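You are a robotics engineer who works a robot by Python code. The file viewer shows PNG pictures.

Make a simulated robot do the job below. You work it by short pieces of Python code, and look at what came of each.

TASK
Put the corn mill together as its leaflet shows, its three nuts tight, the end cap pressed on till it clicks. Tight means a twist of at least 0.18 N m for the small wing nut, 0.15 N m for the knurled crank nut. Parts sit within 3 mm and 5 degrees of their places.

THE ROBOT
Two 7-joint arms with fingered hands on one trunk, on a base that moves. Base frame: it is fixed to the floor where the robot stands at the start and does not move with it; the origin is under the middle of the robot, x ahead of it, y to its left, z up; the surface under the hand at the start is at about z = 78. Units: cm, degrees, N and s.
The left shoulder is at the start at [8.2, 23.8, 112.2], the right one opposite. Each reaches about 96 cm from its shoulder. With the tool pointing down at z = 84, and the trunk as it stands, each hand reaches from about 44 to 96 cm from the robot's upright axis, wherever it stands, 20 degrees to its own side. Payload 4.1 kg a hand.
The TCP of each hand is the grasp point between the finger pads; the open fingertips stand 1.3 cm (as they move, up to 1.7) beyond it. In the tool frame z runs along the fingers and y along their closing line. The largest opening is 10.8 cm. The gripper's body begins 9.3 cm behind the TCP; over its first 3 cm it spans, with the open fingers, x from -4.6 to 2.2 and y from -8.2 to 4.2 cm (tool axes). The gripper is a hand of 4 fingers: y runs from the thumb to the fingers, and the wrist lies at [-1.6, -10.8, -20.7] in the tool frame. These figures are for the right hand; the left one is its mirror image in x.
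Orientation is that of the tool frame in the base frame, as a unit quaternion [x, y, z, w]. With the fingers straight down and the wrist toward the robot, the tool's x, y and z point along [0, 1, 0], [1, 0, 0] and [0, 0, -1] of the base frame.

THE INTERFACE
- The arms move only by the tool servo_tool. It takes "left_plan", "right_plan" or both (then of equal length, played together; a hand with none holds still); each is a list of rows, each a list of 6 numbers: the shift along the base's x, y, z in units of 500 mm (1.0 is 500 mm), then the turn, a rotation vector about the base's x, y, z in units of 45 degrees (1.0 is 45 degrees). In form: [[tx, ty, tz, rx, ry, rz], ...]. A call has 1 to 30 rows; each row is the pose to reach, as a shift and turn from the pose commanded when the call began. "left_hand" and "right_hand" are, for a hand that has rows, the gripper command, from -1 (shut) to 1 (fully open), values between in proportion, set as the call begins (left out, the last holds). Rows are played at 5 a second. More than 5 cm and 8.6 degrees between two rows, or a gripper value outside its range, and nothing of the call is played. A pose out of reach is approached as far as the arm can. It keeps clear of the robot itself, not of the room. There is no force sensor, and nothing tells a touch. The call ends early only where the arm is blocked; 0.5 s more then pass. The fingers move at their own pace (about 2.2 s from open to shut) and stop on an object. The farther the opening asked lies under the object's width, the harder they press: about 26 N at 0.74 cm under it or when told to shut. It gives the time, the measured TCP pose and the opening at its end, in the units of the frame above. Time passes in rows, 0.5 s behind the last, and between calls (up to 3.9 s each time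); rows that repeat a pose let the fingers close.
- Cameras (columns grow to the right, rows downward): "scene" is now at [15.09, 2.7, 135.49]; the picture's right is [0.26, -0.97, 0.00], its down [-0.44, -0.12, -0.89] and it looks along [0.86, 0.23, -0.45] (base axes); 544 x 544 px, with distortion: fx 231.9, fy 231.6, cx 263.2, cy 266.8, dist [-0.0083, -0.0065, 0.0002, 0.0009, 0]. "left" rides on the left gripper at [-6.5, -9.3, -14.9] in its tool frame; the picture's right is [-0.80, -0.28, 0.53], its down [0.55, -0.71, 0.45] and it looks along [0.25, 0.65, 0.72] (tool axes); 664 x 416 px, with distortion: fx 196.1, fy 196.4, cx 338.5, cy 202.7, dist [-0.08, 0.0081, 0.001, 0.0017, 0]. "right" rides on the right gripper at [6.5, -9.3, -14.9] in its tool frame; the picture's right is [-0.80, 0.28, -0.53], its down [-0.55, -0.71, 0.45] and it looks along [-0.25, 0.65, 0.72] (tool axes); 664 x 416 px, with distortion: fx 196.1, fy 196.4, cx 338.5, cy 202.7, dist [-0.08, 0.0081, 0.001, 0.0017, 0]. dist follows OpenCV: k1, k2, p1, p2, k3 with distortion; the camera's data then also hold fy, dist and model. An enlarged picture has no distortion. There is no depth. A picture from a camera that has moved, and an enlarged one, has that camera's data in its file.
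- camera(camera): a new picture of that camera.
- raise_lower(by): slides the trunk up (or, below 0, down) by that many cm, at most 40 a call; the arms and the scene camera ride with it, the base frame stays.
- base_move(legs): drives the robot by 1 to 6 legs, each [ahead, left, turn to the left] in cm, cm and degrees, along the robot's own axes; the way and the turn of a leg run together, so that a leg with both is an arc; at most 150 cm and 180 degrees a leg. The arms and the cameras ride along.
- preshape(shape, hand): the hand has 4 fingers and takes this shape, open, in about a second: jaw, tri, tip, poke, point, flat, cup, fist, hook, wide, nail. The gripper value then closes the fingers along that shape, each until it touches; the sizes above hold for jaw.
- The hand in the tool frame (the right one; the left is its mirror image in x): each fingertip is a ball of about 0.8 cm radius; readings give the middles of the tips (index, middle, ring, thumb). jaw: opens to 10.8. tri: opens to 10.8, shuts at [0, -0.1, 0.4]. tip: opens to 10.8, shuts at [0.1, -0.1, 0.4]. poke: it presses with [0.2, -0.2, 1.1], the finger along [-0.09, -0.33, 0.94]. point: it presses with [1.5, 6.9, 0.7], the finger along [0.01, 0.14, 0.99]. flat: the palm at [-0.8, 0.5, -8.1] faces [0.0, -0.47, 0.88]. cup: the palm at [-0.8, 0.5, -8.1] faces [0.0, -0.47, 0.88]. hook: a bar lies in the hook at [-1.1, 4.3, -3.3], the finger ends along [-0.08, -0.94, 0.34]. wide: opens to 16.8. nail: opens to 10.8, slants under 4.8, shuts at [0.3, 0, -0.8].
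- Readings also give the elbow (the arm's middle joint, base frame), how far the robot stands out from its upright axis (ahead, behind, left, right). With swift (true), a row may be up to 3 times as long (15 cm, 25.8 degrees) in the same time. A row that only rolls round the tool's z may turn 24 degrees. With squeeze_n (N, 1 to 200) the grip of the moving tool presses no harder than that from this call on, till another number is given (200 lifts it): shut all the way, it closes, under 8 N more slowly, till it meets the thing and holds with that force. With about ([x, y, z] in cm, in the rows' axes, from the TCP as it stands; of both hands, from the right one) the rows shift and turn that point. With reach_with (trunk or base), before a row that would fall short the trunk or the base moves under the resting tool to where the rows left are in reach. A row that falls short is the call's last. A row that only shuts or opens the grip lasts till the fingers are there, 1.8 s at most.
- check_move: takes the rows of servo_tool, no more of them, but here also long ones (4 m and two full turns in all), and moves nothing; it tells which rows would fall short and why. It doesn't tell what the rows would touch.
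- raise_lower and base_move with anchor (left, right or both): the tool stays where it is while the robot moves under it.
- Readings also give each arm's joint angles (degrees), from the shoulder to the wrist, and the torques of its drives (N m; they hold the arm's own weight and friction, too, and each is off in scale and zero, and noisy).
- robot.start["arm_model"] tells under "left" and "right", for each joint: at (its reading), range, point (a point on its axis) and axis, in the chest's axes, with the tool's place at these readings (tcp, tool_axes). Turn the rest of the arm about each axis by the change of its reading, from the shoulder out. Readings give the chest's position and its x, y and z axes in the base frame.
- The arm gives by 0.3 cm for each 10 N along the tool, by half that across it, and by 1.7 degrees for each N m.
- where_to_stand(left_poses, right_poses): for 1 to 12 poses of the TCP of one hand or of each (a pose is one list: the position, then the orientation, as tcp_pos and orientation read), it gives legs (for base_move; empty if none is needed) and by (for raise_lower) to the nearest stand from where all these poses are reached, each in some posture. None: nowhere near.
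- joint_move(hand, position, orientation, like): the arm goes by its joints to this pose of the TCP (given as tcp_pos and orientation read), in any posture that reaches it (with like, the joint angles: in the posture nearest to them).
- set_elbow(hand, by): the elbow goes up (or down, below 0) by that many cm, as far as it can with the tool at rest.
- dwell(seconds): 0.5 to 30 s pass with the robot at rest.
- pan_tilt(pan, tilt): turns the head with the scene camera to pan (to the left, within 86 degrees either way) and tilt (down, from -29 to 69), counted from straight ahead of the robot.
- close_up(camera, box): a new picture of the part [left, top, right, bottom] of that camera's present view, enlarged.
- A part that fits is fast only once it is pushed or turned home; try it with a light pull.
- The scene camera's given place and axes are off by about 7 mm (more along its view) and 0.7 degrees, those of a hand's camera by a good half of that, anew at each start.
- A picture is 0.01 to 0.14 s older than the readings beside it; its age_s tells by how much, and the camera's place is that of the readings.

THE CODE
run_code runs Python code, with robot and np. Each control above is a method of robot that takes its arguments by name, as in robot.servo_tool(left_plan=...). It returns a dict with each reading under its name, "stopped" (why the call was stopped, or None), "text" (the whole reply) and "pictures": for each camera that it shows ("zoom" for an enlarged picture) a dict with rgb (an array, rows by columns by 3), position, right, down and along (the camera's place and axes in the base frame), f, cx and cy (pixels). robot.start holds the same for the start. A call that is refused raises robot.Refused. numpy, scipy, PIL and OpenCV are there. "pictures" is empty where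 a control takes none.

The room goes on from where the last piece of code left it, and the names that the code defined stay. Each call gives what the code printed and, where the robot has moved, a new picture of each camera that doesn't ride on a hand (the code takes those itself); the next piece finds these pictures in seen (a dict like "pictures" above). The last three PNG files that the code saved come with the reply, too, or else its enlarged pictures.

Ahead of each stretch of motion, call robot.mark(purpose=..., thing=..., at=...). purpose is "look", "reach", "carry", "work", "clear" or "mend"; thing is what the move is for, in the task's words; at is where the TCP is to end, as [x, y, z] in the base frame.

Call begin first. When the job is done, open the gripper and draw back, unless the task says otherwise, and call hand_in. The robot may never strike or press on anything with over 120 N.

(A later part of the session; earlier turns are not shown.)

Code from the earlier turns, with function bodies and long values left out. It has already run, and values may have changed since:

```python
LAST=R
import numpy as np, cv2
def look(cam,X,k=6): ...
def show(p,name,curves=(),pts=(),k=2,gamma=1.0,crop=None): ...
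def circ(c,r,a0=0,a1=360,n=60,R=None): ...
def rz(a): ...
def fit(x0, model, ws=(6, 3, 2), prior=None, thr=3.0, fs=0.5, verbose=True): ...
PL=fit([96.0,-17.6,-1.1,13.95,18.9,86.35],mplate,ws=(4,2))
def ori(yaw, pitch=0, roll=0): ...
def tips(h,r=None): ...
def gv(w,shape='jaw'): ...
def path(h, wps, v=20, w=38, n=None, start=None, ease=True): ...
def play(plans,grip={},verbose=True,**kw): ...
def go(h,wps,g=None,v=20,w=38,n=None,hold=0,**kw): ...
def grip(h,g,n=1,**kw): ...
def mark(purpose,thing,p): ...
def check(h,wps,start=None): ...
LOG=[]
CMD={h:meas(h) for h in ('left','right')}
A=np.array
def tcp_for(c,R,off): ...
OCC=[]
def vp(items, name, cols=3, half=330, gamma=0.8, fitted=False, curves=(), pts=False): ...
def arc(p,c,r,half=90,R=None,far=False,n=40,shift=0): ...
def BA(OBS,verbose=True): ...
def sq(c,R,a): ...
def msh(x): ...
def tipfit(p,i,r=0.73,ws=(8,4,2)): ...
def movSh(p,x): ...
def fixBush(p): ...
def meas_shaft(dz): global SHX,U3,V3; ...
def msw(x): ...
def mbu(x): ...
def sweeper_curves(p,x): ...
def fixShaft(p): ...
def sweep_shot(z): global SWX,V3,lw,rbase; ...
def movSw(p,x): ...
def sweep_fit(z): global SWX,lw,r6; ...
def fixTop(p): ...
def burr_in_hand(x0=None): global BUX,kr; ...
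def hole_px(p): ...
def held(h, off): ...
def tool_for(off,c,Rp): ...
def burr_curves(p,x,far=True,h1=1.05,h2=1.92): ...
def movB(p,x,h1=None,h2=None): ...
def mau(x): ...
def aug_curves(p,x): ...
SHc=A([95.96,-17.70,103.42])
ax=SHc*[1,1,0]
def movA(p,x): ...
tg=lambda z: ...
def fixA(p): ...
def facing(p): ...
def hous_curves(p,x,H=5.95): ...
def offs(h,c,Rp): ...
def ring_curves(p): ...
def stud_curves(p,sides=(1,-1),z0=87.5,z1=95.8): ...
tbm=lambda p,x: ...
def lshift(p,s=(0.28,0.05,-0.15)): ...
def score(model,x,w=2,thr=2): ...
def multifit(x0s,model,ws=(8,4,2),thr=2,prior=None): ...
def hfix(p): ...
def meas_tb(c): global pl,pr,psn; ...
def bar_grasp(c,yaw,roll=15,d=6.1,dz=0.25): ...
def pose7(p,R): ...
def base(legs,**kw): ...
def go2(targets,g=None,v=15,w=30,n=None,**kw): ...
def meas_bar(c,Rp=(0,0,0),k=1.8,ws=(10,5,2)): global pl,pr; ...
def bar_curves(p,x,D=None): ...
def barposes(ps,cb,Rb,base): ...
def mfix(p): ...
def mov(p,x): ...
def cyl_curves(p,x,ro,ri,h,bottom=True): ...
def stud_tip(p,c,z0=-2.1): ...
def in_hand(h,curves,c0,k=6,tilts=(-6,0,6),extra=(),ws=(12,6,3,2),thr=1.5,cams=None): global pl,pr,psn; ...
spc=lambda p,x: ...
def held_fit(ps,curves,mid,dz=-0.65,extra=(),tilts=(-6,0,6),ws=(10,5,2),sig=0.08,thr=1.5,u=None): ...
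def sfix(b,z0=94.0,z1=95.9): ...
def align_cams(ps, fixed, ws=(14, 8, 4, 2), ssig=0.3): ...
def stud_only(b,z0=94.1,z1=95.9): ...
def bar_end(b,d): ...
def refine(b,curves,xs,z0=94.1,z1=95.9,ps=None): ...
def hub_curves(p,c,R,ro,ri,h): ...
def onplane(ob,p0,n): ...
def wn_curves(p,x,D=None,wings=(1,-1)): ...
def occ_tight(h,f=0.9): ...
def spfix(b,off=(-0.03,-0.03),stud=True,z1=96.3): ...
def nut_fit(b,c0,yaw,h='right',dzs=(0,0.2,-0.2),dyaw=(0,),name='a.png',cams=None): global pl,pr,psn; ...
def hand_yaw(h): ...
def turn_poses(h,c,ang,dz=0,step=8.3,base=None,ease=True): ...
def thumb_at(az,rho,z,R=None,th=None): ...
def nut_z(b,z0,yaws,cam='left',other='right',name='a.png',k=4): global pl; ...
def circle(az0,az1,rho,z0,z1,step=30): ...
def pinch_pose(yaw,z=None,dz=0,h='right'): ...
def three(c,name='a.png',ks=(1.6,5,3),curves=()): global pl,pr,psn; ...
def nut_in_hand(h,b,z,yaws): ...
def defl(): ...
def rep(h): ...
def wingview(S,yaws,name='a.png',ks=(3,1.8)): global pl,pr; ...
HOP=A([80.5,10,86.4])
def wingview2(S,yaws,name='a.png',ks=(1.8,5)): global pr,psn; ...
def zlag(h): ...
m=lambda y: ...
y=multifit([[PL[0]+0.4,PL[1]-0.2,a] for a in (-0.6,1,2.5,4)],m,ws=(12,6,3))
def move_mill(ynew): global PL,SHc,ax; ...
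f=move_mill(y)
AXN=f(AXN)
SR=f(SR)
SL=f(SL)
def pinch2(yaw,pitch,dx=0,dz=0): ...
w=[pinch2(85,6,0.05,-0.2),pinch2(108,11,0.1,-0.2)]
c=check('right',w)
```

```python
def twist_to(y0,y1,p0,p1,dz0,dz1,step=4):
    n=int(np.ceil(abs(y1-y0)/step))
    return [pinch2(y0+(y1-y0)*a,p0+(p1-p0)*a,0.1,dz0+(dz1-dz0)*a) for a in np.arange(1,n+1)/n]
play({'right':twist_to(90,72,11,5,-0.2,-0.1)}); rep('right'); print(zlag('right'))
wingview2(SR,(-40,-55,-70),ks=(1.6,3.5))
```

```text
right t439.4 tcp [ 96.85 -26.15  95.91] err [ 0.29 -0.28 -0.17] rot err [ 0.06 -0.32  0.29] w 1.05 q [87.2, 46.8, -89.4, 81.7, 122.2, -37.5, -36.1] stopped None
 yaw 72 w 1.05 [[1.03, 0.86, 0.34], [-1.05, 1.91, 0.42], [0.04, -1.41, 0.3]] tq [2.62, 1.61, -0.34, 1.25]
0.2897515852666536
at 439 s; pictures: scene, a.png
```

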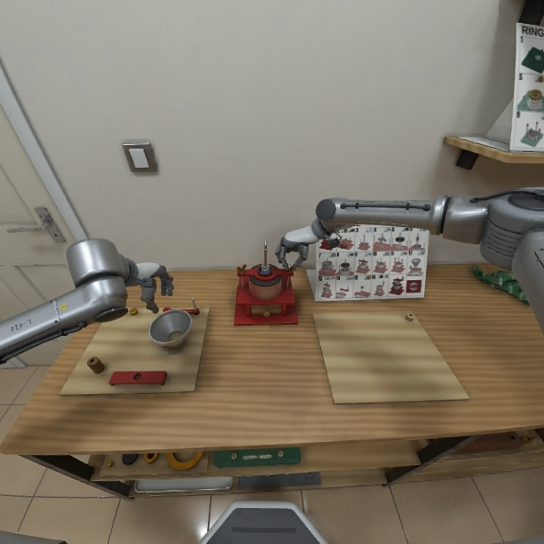

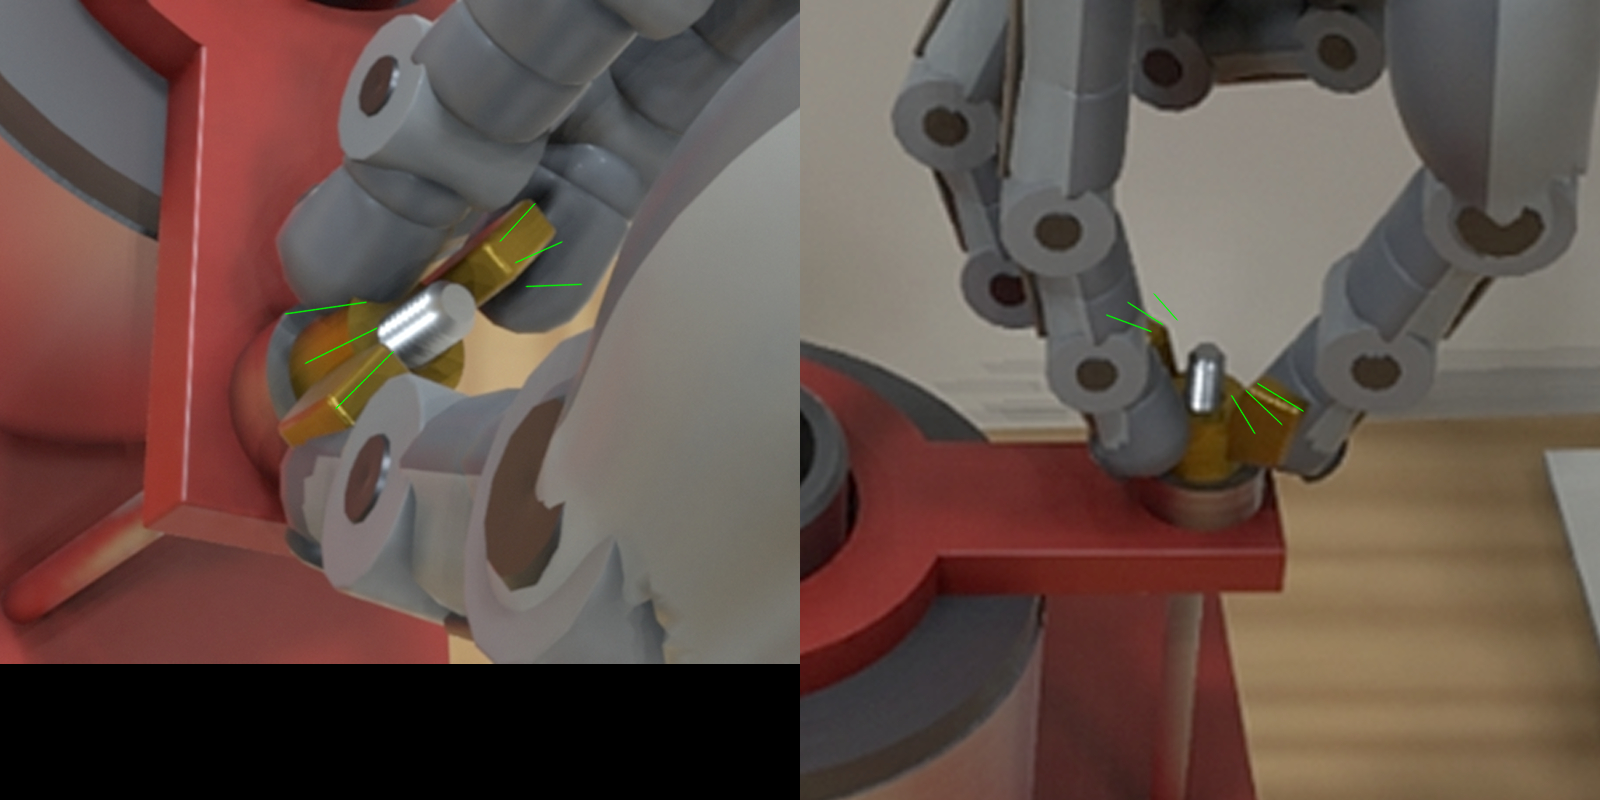

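```python
def yawR(R): return np.degrees(np.arctan2(R[1,1],R[0,1]))
for r in LOG:
    if 296<r.get('clock',0)<385 and 'cmd' in r:
        p,R=r['cmd']['right']; q,Q=r['cmd']['left']
        print(r['clock'],np.round(p,2),'yaw %.0f'%yawR(R),r['right_shape'],r['right_width'],'| L',np.round(q,1),'%.0f'%yawR(Q),r['left_shape'],r['left_width'])
```

```text
296.7 [ 95.98 -25.62  98.52] yaw 35 tri 0.57 | L [100.4   7.2 104.9] -35 nail 3.62
298.4 [ 95.93 -25.55  97.53] yaw 35 tri 0.57 | L [100.4   7.2 104.9] -35 nail 3.62
299.5 [ 95.93 -25.55  96.83] yaw 35 tri 0.67 | L [100.4   7.2 104.9] -35 nail 3.62
300.6 [ 95.93 -25.55  96.13] yaw 35 tri 0.73 | L [100.4   7.2 104.9] -35 nail 3.62
303.5 [ 95.87 -25.5   96.1 ] yaw -53 tri 0.63 | L [100.4   7.2 104.9] -35 nail 3.62
305.8 [ 98.93 -24.51  96.88] yaw -15 tri 7.11 | L [100.4   7.2 104.9] -35 nail 3.62
309.3 [100.77 -24.38  96.8 ] yaw -15 tri 7.11 | L [100.4   7.2 104.9] -35 nail 3.62
314.8 [ 98.96 -24.76  96.6 ] yaw -15 tri 7.16 | L [100.4   7.2 104.9] -35 nail 3.62
316.0 [100.61 -24.33  96.6 ] yaw -15 tri 6.95 | L [100.4   7.2 104.9] -35 nail 3.62
317.1 [101.91 -25.44  96.6 ] yaw -15 tri 6.77 | L [100.4   7.2 104.9] -35 nail 3.62
317.9 [102.01 -25.24  98.3 ] yaw -15 tri 7.04 | L [100.4   7.2 104.9] -35 nail 3.62
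321.6 [ 95.93 -25.44  96.21] yaw 84 tri 3.06 | L [100.4   7.2 104.9] -35 nail 3.62
322.2 [ 95.93 -25.44  96.09] yaw 84 tri 2.09 | L [100.4   7.2 104.9] -35 nail 3.62
324.6 [ 95.97 -25.47  96.09] yaw 19 tri 0.38 | L [100.4   7.2 104.9] -35 nail 3.62
327.1 [ 95.96 -25.53  96.09] yaw -53 tri 0.36 | L [100.4   7.2 104.9] -35 nail 3.62
330.8 [ 99.63 -26.88  96.43] yaw -53 tri 4.69 | L [100.4   7.2 104.9] -35 nail 3.62
335.9 [ 95.93 -25.44  96.13] yaw 88 tri 3.2 | L [100.4   7.2 104.9] -35 nail 3.62
337.6 [ 95.93 -25.44  96.13] yaw 88 tri 0.58 | L [100.4   7.2 104.9] -35 nail 3.62
340.1 [ 95.97 -25.48  96.13] yaw 18 tri 0.39 | L [100.4   7.2 104.9] -35 nail 3.62
342.6 [ 95.96 -25.53  96.11] yaw -52 tri 0.43 | L [100.4   7.2 104.9] -35 nail 3.62
346.6 [ 99.83 -27.23  96.4 ] yaw -52 tri 4.63 | L [100.4   7.2 104.9] -35 nail 3.62
348.5 [ 99.1  -29.22  96.39] yaw -52 tri 4.44 | L [100.4   7.2 104.9] -35 nail 3.62
349.8 [ 96.98 -29.22  96.39] yaw -52 tri 4.5 | L [100.4   7.2 104.9] -35 nail 3.62
351.1 [ 96.25 -27.23  96.39] yaw -52 tri 4.83 | L [100.4   7.2 104.9] -35 nail 3.62
352.4 [ 97.88 -25.87  96.39] yaw -52 tri 4.67 | L [100.4   7.2 104.9] -35 nail 3.62
356.8 [ 96.51 -26.42  96.7 ] yaw -52 tri 4.85 | L [100.4   7.2 104.9] -35 nail 3.62
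360.6 [ 80.51 -66.67  83.05] yaw 1 tri 3.4 | L [100.4   7.2 104.9] -35 nail 3.62
361.9 [ 80.57 -66.72  80.13] yaw 1 tri 3.4 | L [100.4   7.2 104.9] -35 nail 3.62
363.4 [ 80.57 -66.72  80.13] yaw 1 tri 0.42 | L [100.4   7.2 104.9] -35 nail 3.62
365.1 [ 80.57 -66.72  84.33] yaw 1 tri 0.32 | L [100.4   7.2 104.9] -35 nail 3.62
370.5 [96.18 -9.82 98.53] yaw 19 tri 0.25 | L [100.4   7.2 104.9] -35 nail 3.62
372.4 [96.   -9.77 97.45] yaw 19 tri 0.24 | L [100.4   7.2 104.9] -35 nail 3.62
373.7 [96.   -9.77 96.2 ] yaw 19 tri 0.34 | L [100.4   7.2 104.9] -35 nail 3.62
376.0 [96.04 -9.82 96.17] yaw -43 tri 0.41 | L [100.4   7.2 104.9] -35 nail 3.62
377.5 [ 96.04  -9.82 100.17] yaw -43 tri 2.45 | L [100.4   7.2 104.9] -35 nail 3.62
381.0 [ 92. -38. 103.] yaw 45 tri 2.5 | L [100.4   7.2 104.9] -35 nail 3.62
381.9 [ 92. -38. 103.] yaw 45 tri 2.5 | L [100.4   7.2 104.9] -35 tri 10.29
384.9 [ 92. -38. 103.] yaw 45 tri 2.5 | L [97.6 -8.2 99.4] 8 tri 4.55
at 439 s; pictures: none, as the robot has not moved
```

```python
mark('mend','right wing nut',pinch2(108,10,0.2,-0.1)[0])
P=[pinch2(73,5,0.1,-0.1)]*2+[pinch2(75,5,0.1,-0.1)]+[pinch2(y,5+5*(y-75)/33,0.1+0.1*(y-75)/33,-0.1) for y in (80,87,94,101,106,108)]
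play({'right':P},{'right':gv(4.5,'tri')},squeeze_n=200); rep('right')
p1=look('scene',SL,6); p2=look('scene',SR,6); pr=look('right',SR,6)
OCC.clear()
res={}
for nm,p,S,yw in (('L',p1,SL,27),('R',p2,SR,-42)):
    def m(y):
        c=A([y[0],y[1],0]); 
        cs=wn_curves(p,[y[0],y[1],y[2],0,0,y[3]])
        return [(p,c_) for c_ in cs]
    y_=multifit([[S[0],S[1]+dt,95.86+dz,yw] for dz in (-0.1,0,0.1) for dt in (-0.08,0,0.08)],m,ws=(6,3,2),thr=1.5,prior=lambda y:[(y[0]-S[0])/0.01])
    res[nm]=y_
vp([(p1,SL,8),(p2,SR,8)],'a.png',half=400,fitted=True)
vp([(p1,SL+[0,0,0.3],16),(p2,SR+[0,0,0.3],16)],'b.png',half=400,curves=[circ(S+[0,0,dz],r_) for S in (SL,SR) for dz,r_ in ((0,0.7),(0.84,0.17))])
```

```text
right t441.7 tcp [ 96.4  -26.    96.23] err [-0.06 -0.01  0.15] rot err [ 0.23  0.18 -0.18] w 4.46 q [81.1, 31.6, -69.0, 46.4, 132.4, -80.4, -83.0] stopped None
 yaw 108 w 4.46 [[0.89, 3.05, 0.5], [-1.06, 3.1, 0.39], [-0.28, -3.03, 0.28]] tq [0.74, 0.14, 0.45, 0.42]
fit [ 96.15 -10.38  96.    27.19] n 158 med px 0.51
fit [ 96.64 -25.93  96.   -40.16] n 172 med px 0.60
at 442 s; pictures: scene, a.png, b.png
```

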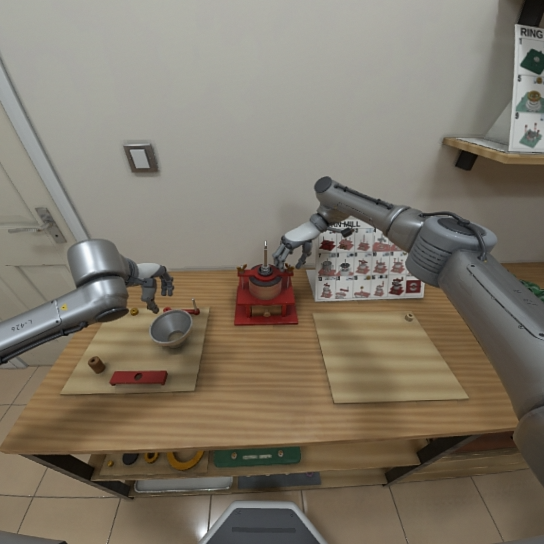

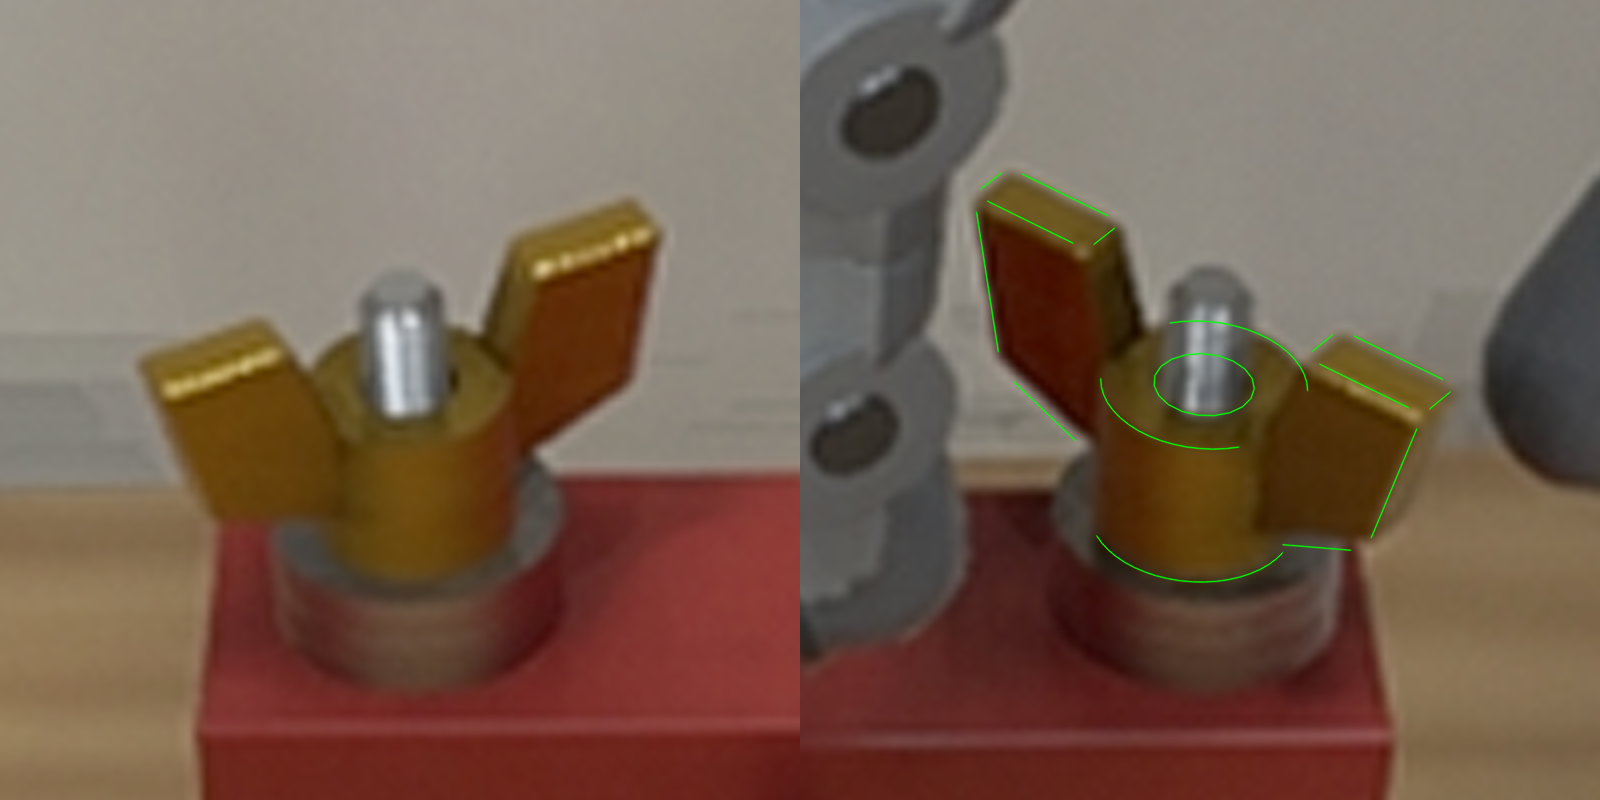

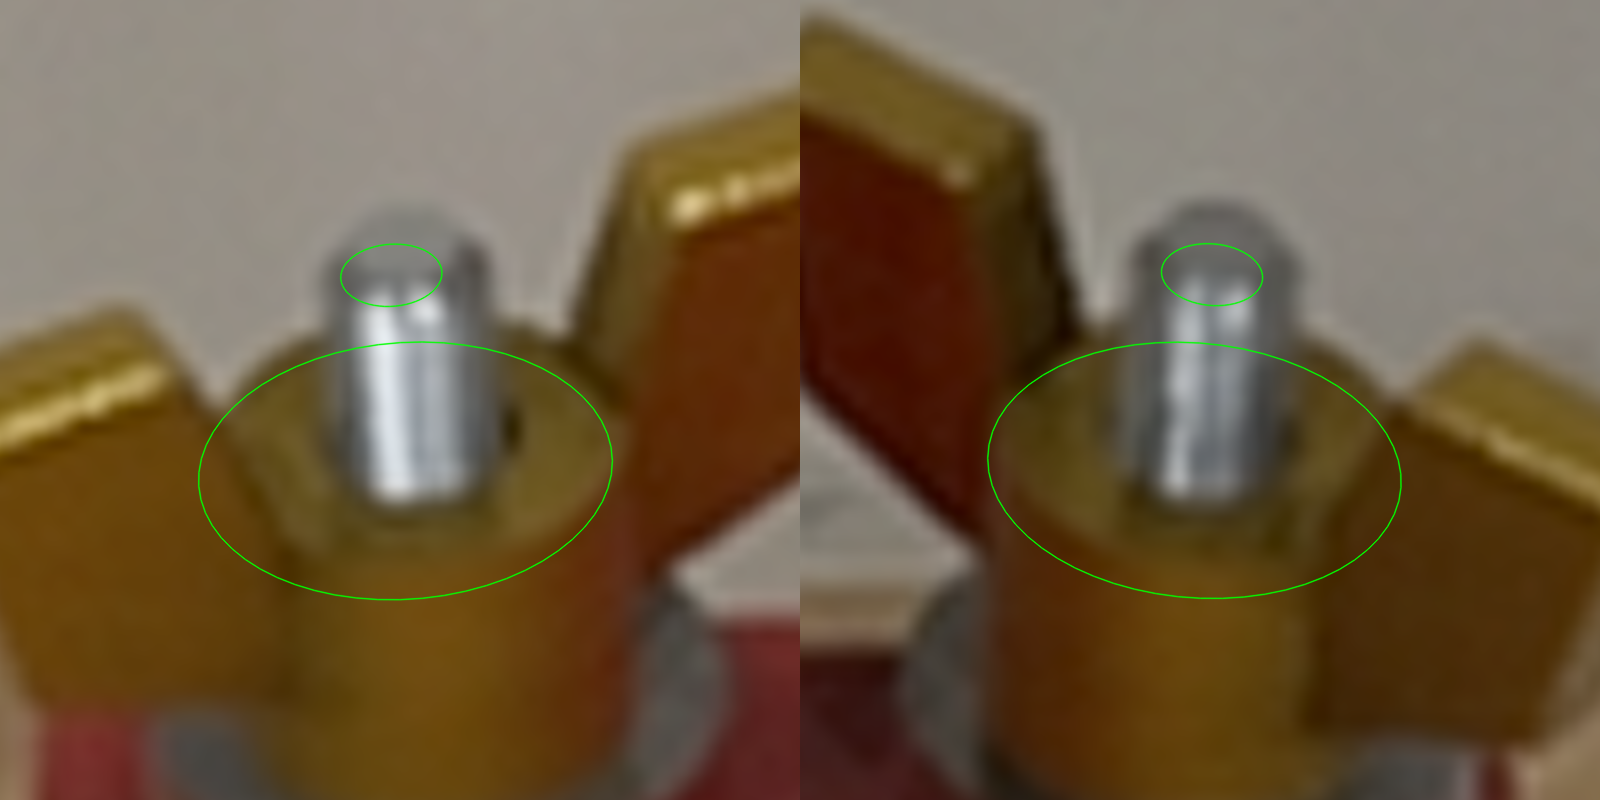

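```python
mark('work','right wing nut',CMD['right'][0])
grip('right',-1,squeeze_n=22); rep('right'); print(zlag('right'))
play({'right':turn_poses('right',AXN,-18,step=4)}); rep('right'); print(zlag('right'))
wingview2(SR,(-40,-55,-70),ks=(1.6,3.5))
```

```text
right t444.0 tcp [ 96.28 -26.17  96.17] err [-0.18 -0.17  0.09] rot err [ 0.12  0.17 -0.03] w 0.88 q [81.1, 31.6, -69.1, 46.3, 132.3, -80.4, -83.0] stopped None
 yaw 108 w 0.88 [[0.87, 0.31, 0.31], [-0.89, 1.33, 0.43], [0.1, -1.2, 0.31]] tq [0.34, 0.54, 0.82, 0.51]
-0.026100425487262543
right t445.7 tcp [ 96.21 -26.06  96.29] err [-0.23 -0.12  0.21] rot err [-0.08 -0.13  1.19] w 0.55 q [80.5, 41.7, -74.9, 66.8, 131.8, -58.7, -64.4] stopped None
 yaw 90 w 0.55 [[0.76, 0.1, 0.22], [-0.87, 1.59, 0.64], [-0.01, -1.34, 0.33]] tq [-0.89, 0.89, 0.96, 1.23]
1.189103702118617
at 446 s; pictures: scene, a.png
```

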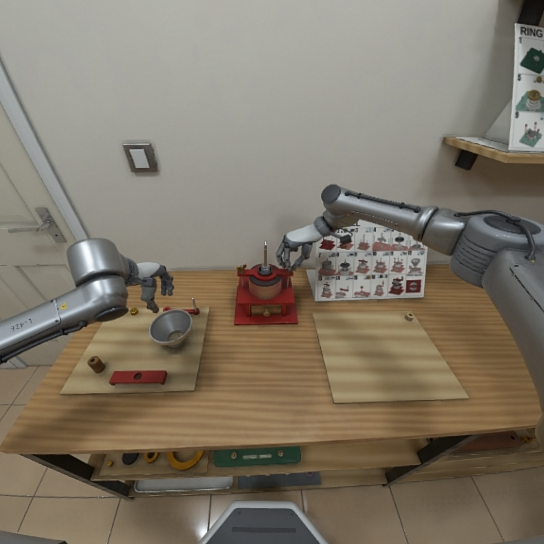

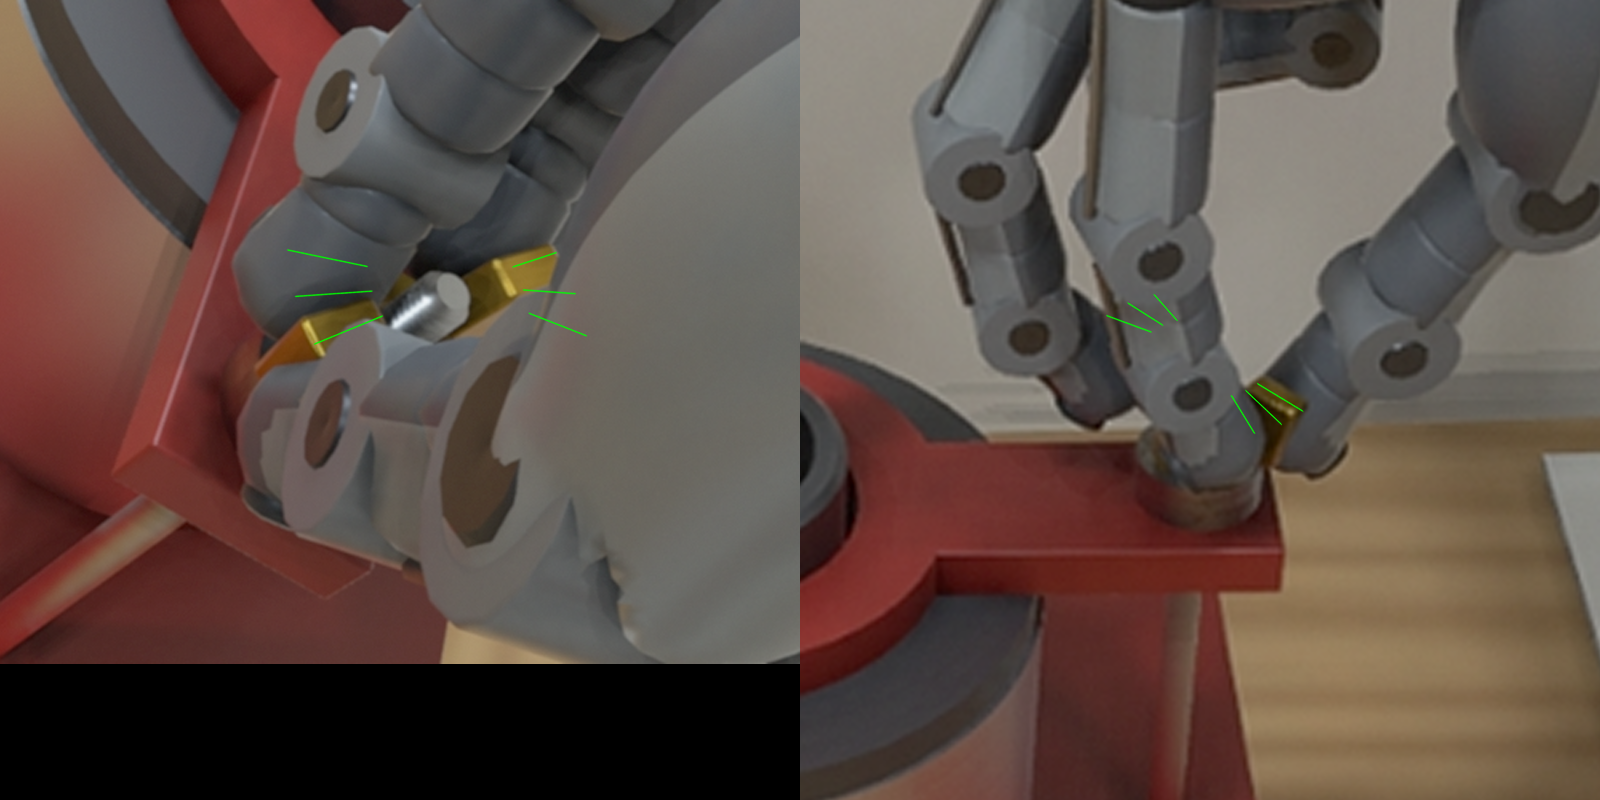

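```python
play({'right':turn_poses('right',AXN,-6,step=3)}); rep('right'); print(zlag('right'))
wingview2(SR,(-40,-55,-70),ks=(1.6,3.5))
```

```text
right t446.8 tcp [ 96.3  -26.05  96.23] err [-0.14 -0.14  0.15] rot err [ 0.04 -0.22  1.24] w 0.55 q [80.8, 44.3, -77.3, 72.5, 130.0, -51.5, -57.4] stopped None
 yaw 84 w 0.55 [[0.88, 0.2, 0.28], [-0.71, 1.65, 0.5], [0.0, -1.46, 0.32]] tq [0.05, 1.0, 1.27, 1.32]
1.2436359084509139
at 447 s; pictures: scene, a.png
```

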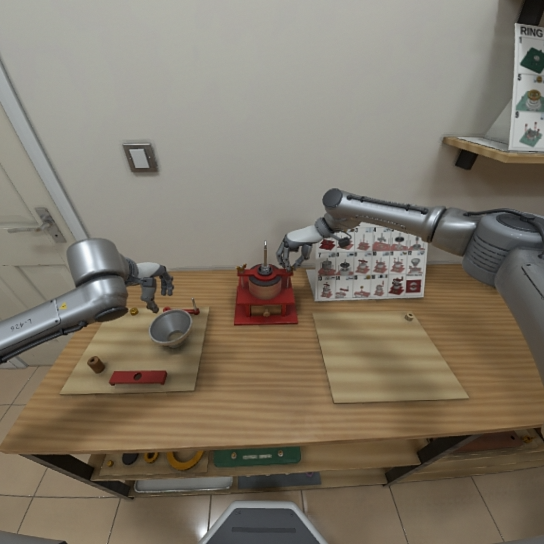

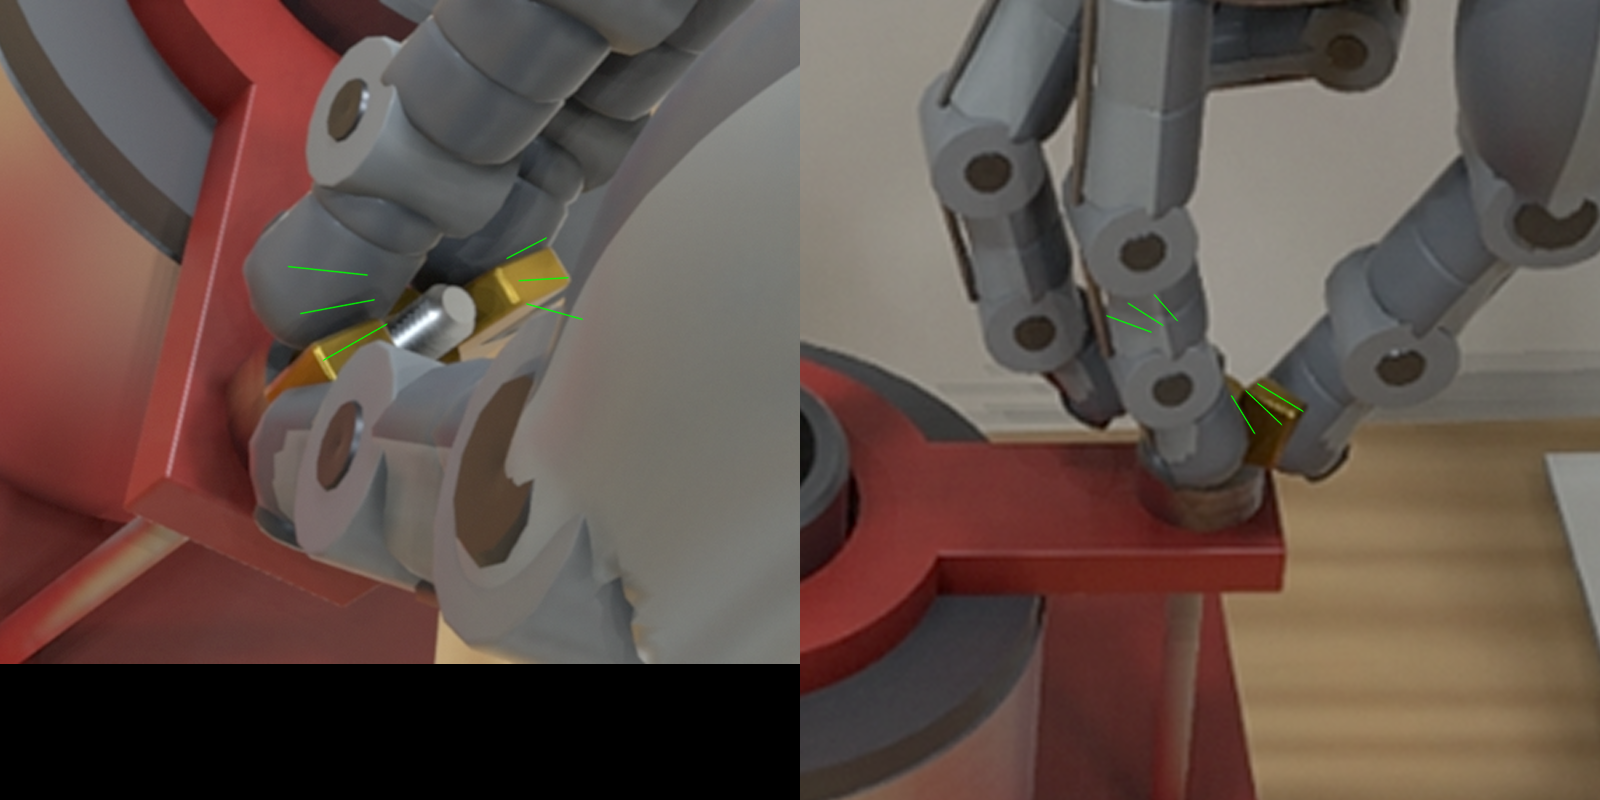

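```python
p0,R0=CMD['right']
RP2=(A([94.0,-39,104.5]),ori(55,15))
mark('clear','right wing nut',RP2[0])
P=[(p0,R0)]*2+path('right',[(p0+A([0,-0.3,3]),ori(86,11)),RP2],v=16)
play({'right':P},{'right':gv(4.5,'tri')},squeeze_n=200)
pl=look('left',HOP-[0,0,3],2.2); psn=look('scene',HOP-[0,0,3],6)
show(pl,'a.png',k=1.5); show(psn,'b.png',k=1.5)
```

```text
right t451.1 tcp [ 93.95 -38.96 104.47] err [-0.05  0.04 -0.03] rot err [ 0.28  0.18 -0.24] w 4.6 q [92.1, 70.9, -95.1, 101.2, 122.2, -23.3, -24.0] stopped None
at 451 s; pictures: scene, a.png, b.png
```

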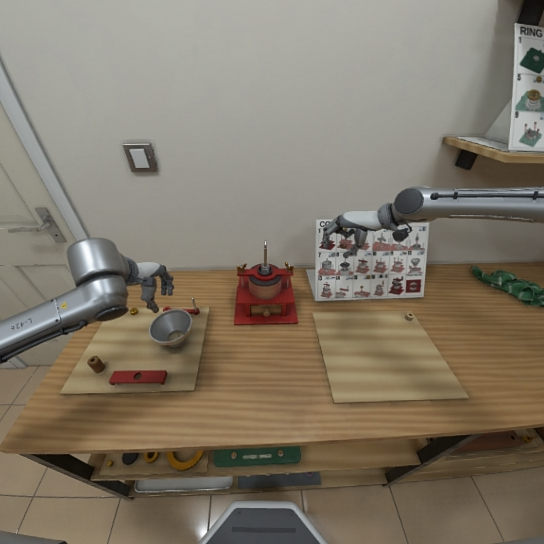

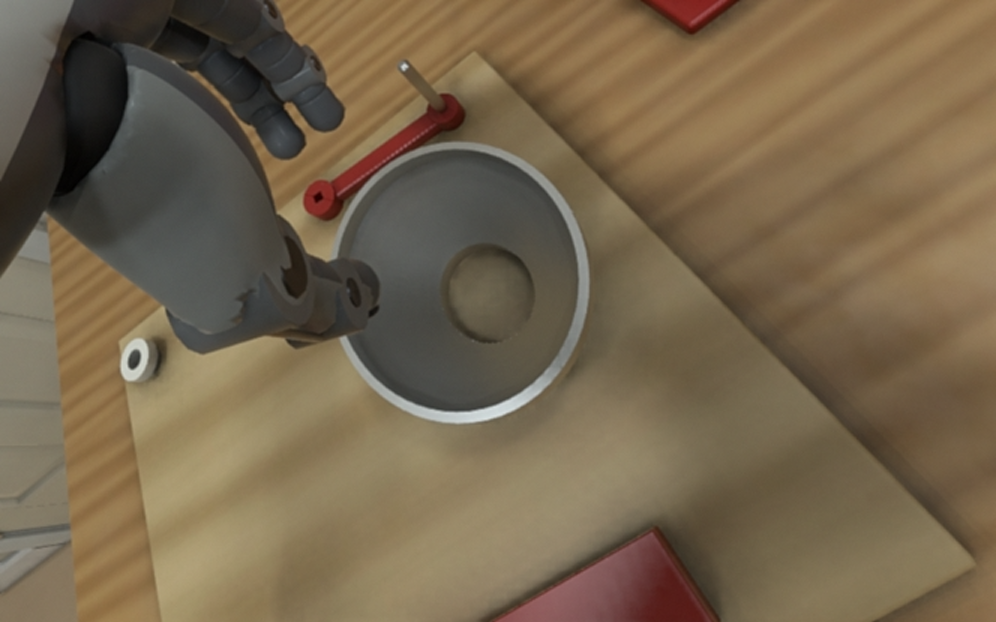

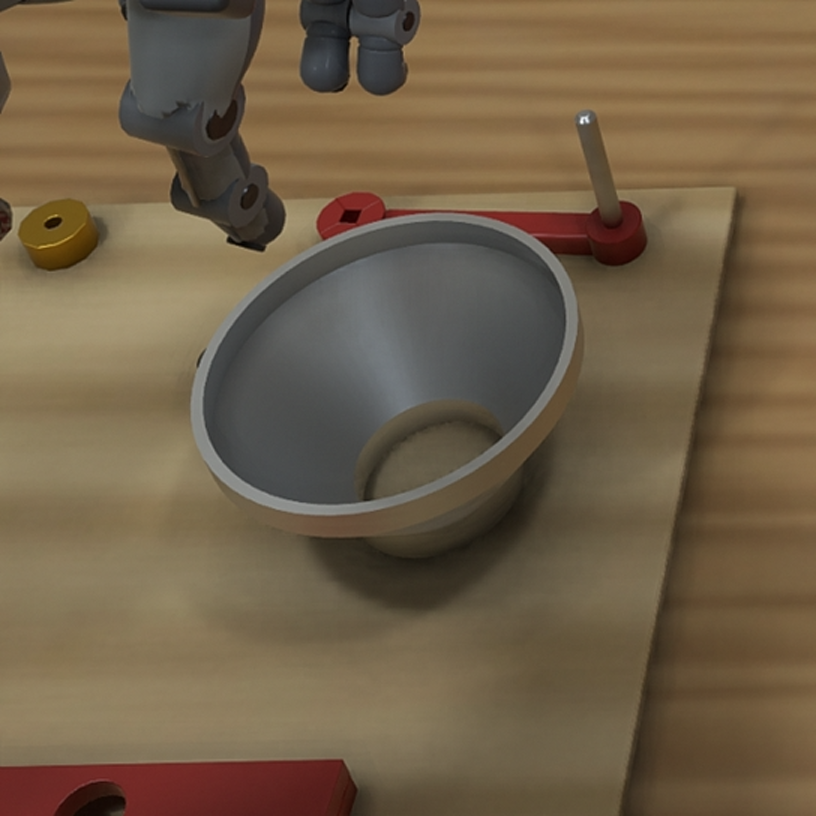

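```python
pl=look('left',HOP-[0,0,3],4); occ_tight('left')
def hop_m(y):
    c=A(y[:3]); out=[]
    for p in (pl,psn):
        out+=[(p,circ(c,y[3],n=60)),(p,circ(c,y[4],n=60))]
    return out
yh=multifit([[80.5+dx,10+dy,86.4+dz,6.15,5.8] for dx in (-0.3,0.3) for dy in (-0.3,0.3) for dz in (-0.3,0.3)],hop_m,ws=(14,8,4,2))
c=A(yh[:3])
m2=lambda y:[(psn,arc(psn,c-[0,0,y[0]],yh[3],60,np.eye(3),n=24))]
yb=multifit([[a] for a in (0.6,0.8,1.0)],m2,ws=(4,2))
m3=lambda y:[(psn,arc(psn,A([c[0],c[1],78.8]),y[0],50,np.eye(3),n=24))]
yc=multifit([[a] for a in (2.8,3.0,3.2)],m3,ws=(4,2))
cs=[circ(c,yh[3]),circ(c,yh[4]),circ(c-[0,0,yb[0]],yh[3]),circ(A([c[0],c[1],78.8]),yc[0]),circ(A([c[0],c[1],78.8]),2.55),circ(A([c[0],c[1],79.9]),2.55)]
vp([(pl,c-[0,0,3],1.2),(psn,c-[0,0,3],2.2)],'a.png',half=450,curves=cs)
```

```text
fit [80.88 10.18 85.86  5.9   5.9 ] n 198 med px 0.17
fit [0.41] n 20 med px 0.39
fit [3.06] n 23 med px 0.47
at 451 s; pictures: a.png
```

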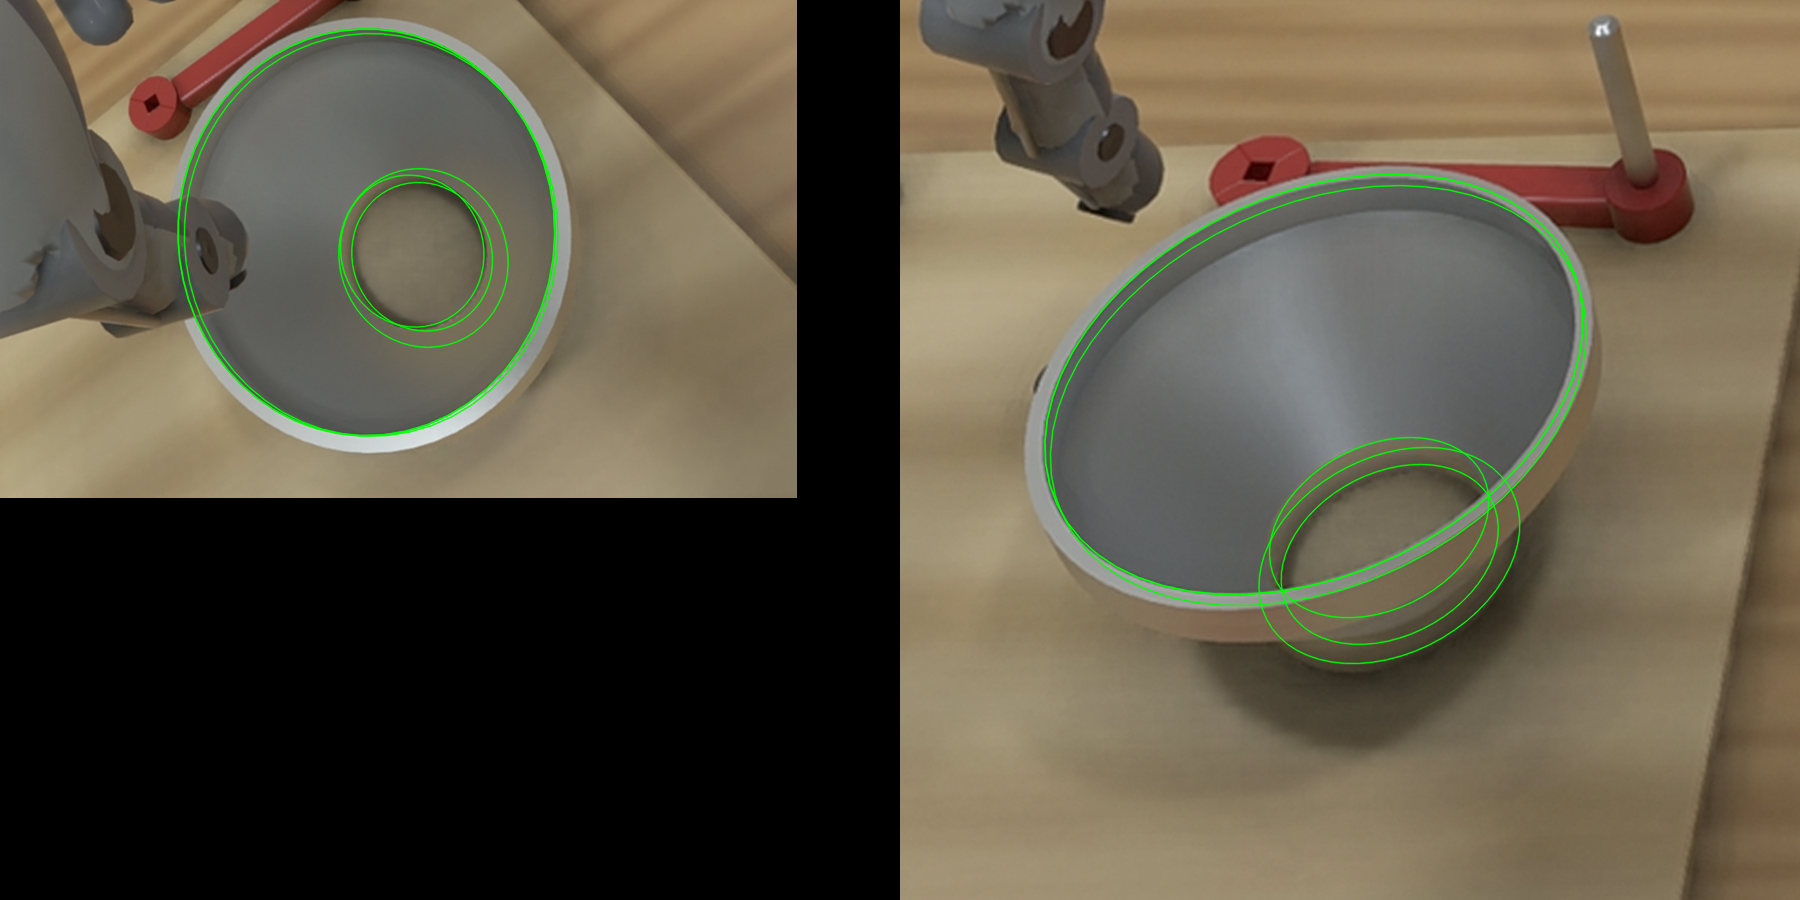

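```python
yh=fit([80.88,10.18,85.86,6.32,5.9],hop_m,ws=(3,2))
c=A(yh[:3])
yb=multifit([[a] for a in (1.0,1.2,1.4)],m2,ws=(3,2))
def m4(y):
    return [(psn,arc(psn,A([c[0],c[1],y[0]]),y[1],50,np.eye(3),n=24))]+[(p,circ(A([c[0],c[1],y[0]]),y[2],n=40)[sl]) for p,sl in ((pl,slice(0,40)),)]
yc=multifit([[z,3.0,2.55] for z in (78.5,78.7,78.9)],m4,ws=(4,2))
cs=[circ(c,yh[3]),circ(c,yh[4]),circ(c-[0,0,yb[0]],yh[3]),circ(A([c[0],c[1],yc[0]]),yc[1]),circ(A([c[0],c[1],yc[0]]),yc[2])]
vp([(pl,c-[0,0,3],1.8),(psn,c-[0,0,3],2.2)],'a.png',half=450,curves=cs)
print(LAST['chest position'], LAST['robot x, y, heading'], LAST['trunk travel left (down, up)'])
```

```text
fit [80.88 10.18 85.87  6.3   5.9 ] n 199 med px 0.22
fit [1.14] n 21 med px 0.68
fit [79.17  3.3   2.55] n 53 med px 0.58
[28.24, -7.91, 121.22] [28.0, -8.14, 21.0] [-72.0, 22.0]
at 451 s; pictures: a.png
```

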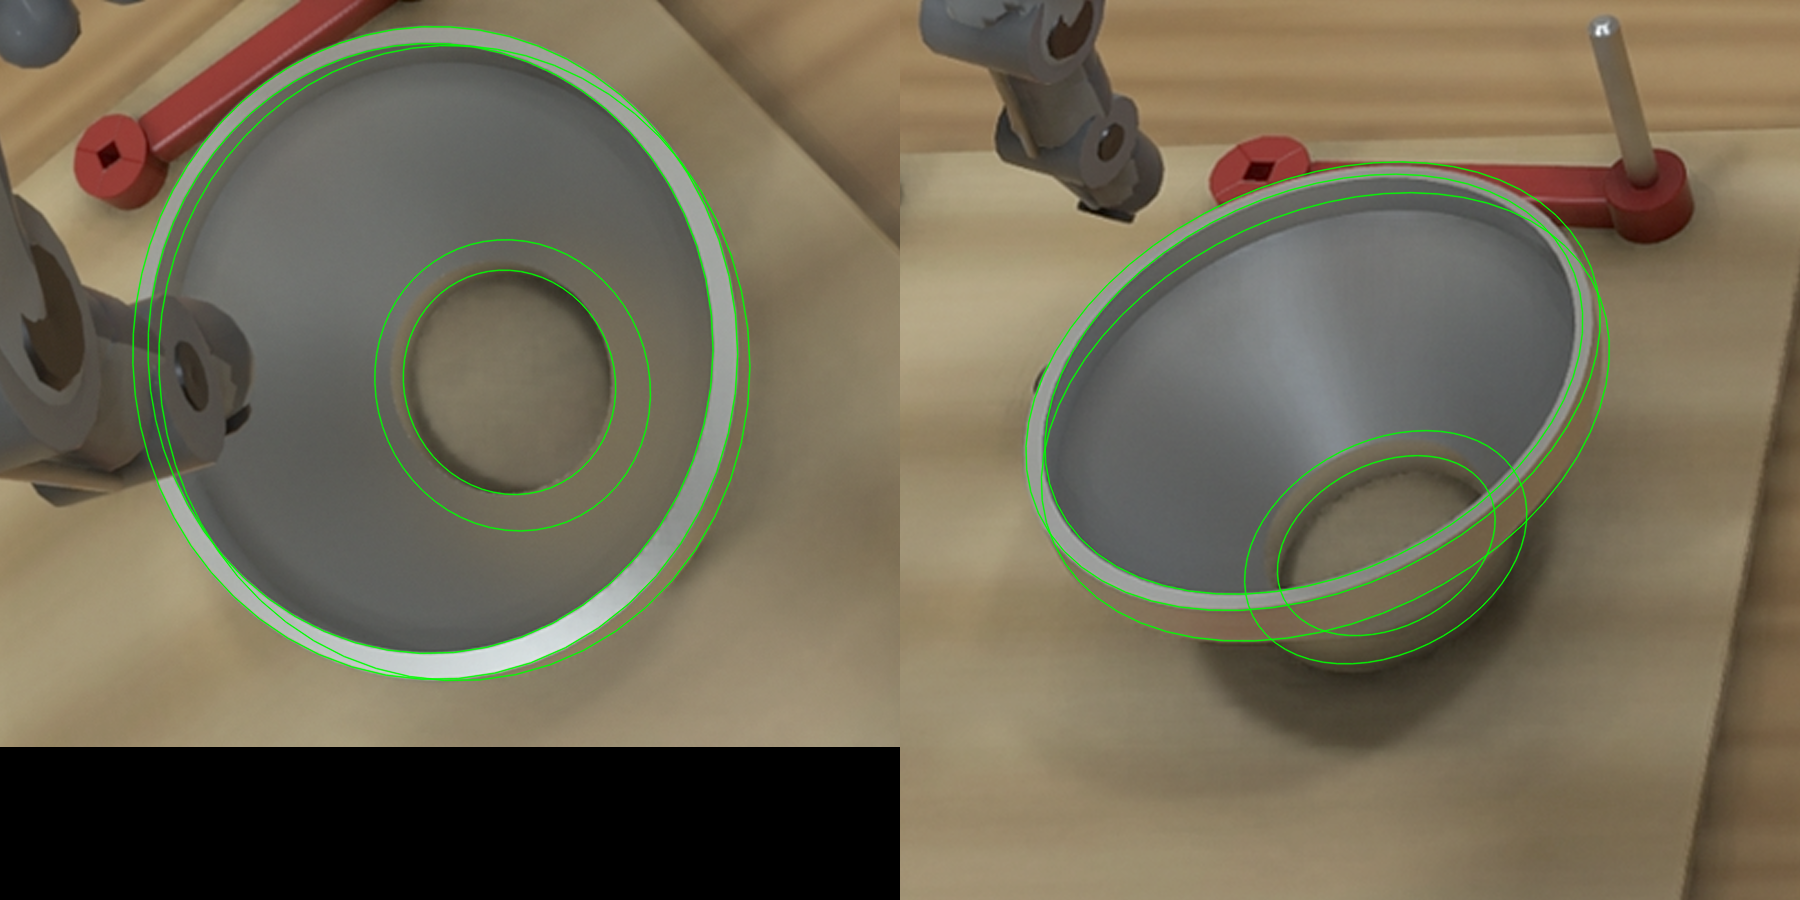

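```python
ms=lambda y:[(psn,circ(A([y[0],y[1],86.05]),y[2],n=60)),(psn,circ(A([y[0],y[1],86.05]),y[3],n=60))]
ys=multifit([[80.65+dx,10.08,6.2,5.8] for dx in (-0.1,0,0.1)],ms,ws=(3,2))
ml=lambda y:[(pl,circ(A(y[:3]),ys[2],n=60)),(pl,circ(A(y[:3]),ys[3],n=60))]
yl=multifit([[80.75,10.12,86.2]],ml,ws=(4,2))
c=A(yl); cs_=A([ys[0],ys[1],86.05])
vp([(pl,c-[0,0,3],1.8)],'a.png',cols=1,half=450,curves=[circ(c,ys[2]),circ(c,ys[3]),circ(c-[0,0,1.15],ys[3]),circ(c-[0,0,7.3],2.5),circ(c-[0,0,6.3],2.5)])
vp([(psn,c-[0,0,3],2.2)],'b.png',cols=1,half=450,curves=[circ(cs_,ys[2]),circ(cs_,ys[3]),circ(cs_-[0,0,1.15],ys[2]),circ(cs_-[0,0,7.3],2.5),circ(cs_-[0,0,7.3],2.95),circ(cs_-[0,0,6.3],2.5)])
```

```text
fit [80.69 10.18  6.2   5.82] n 120 med px 0.06
fit [80.73 10.09 86.25] n 107 med px 0.13
at 451 s; pictures: a.png, b.png
```

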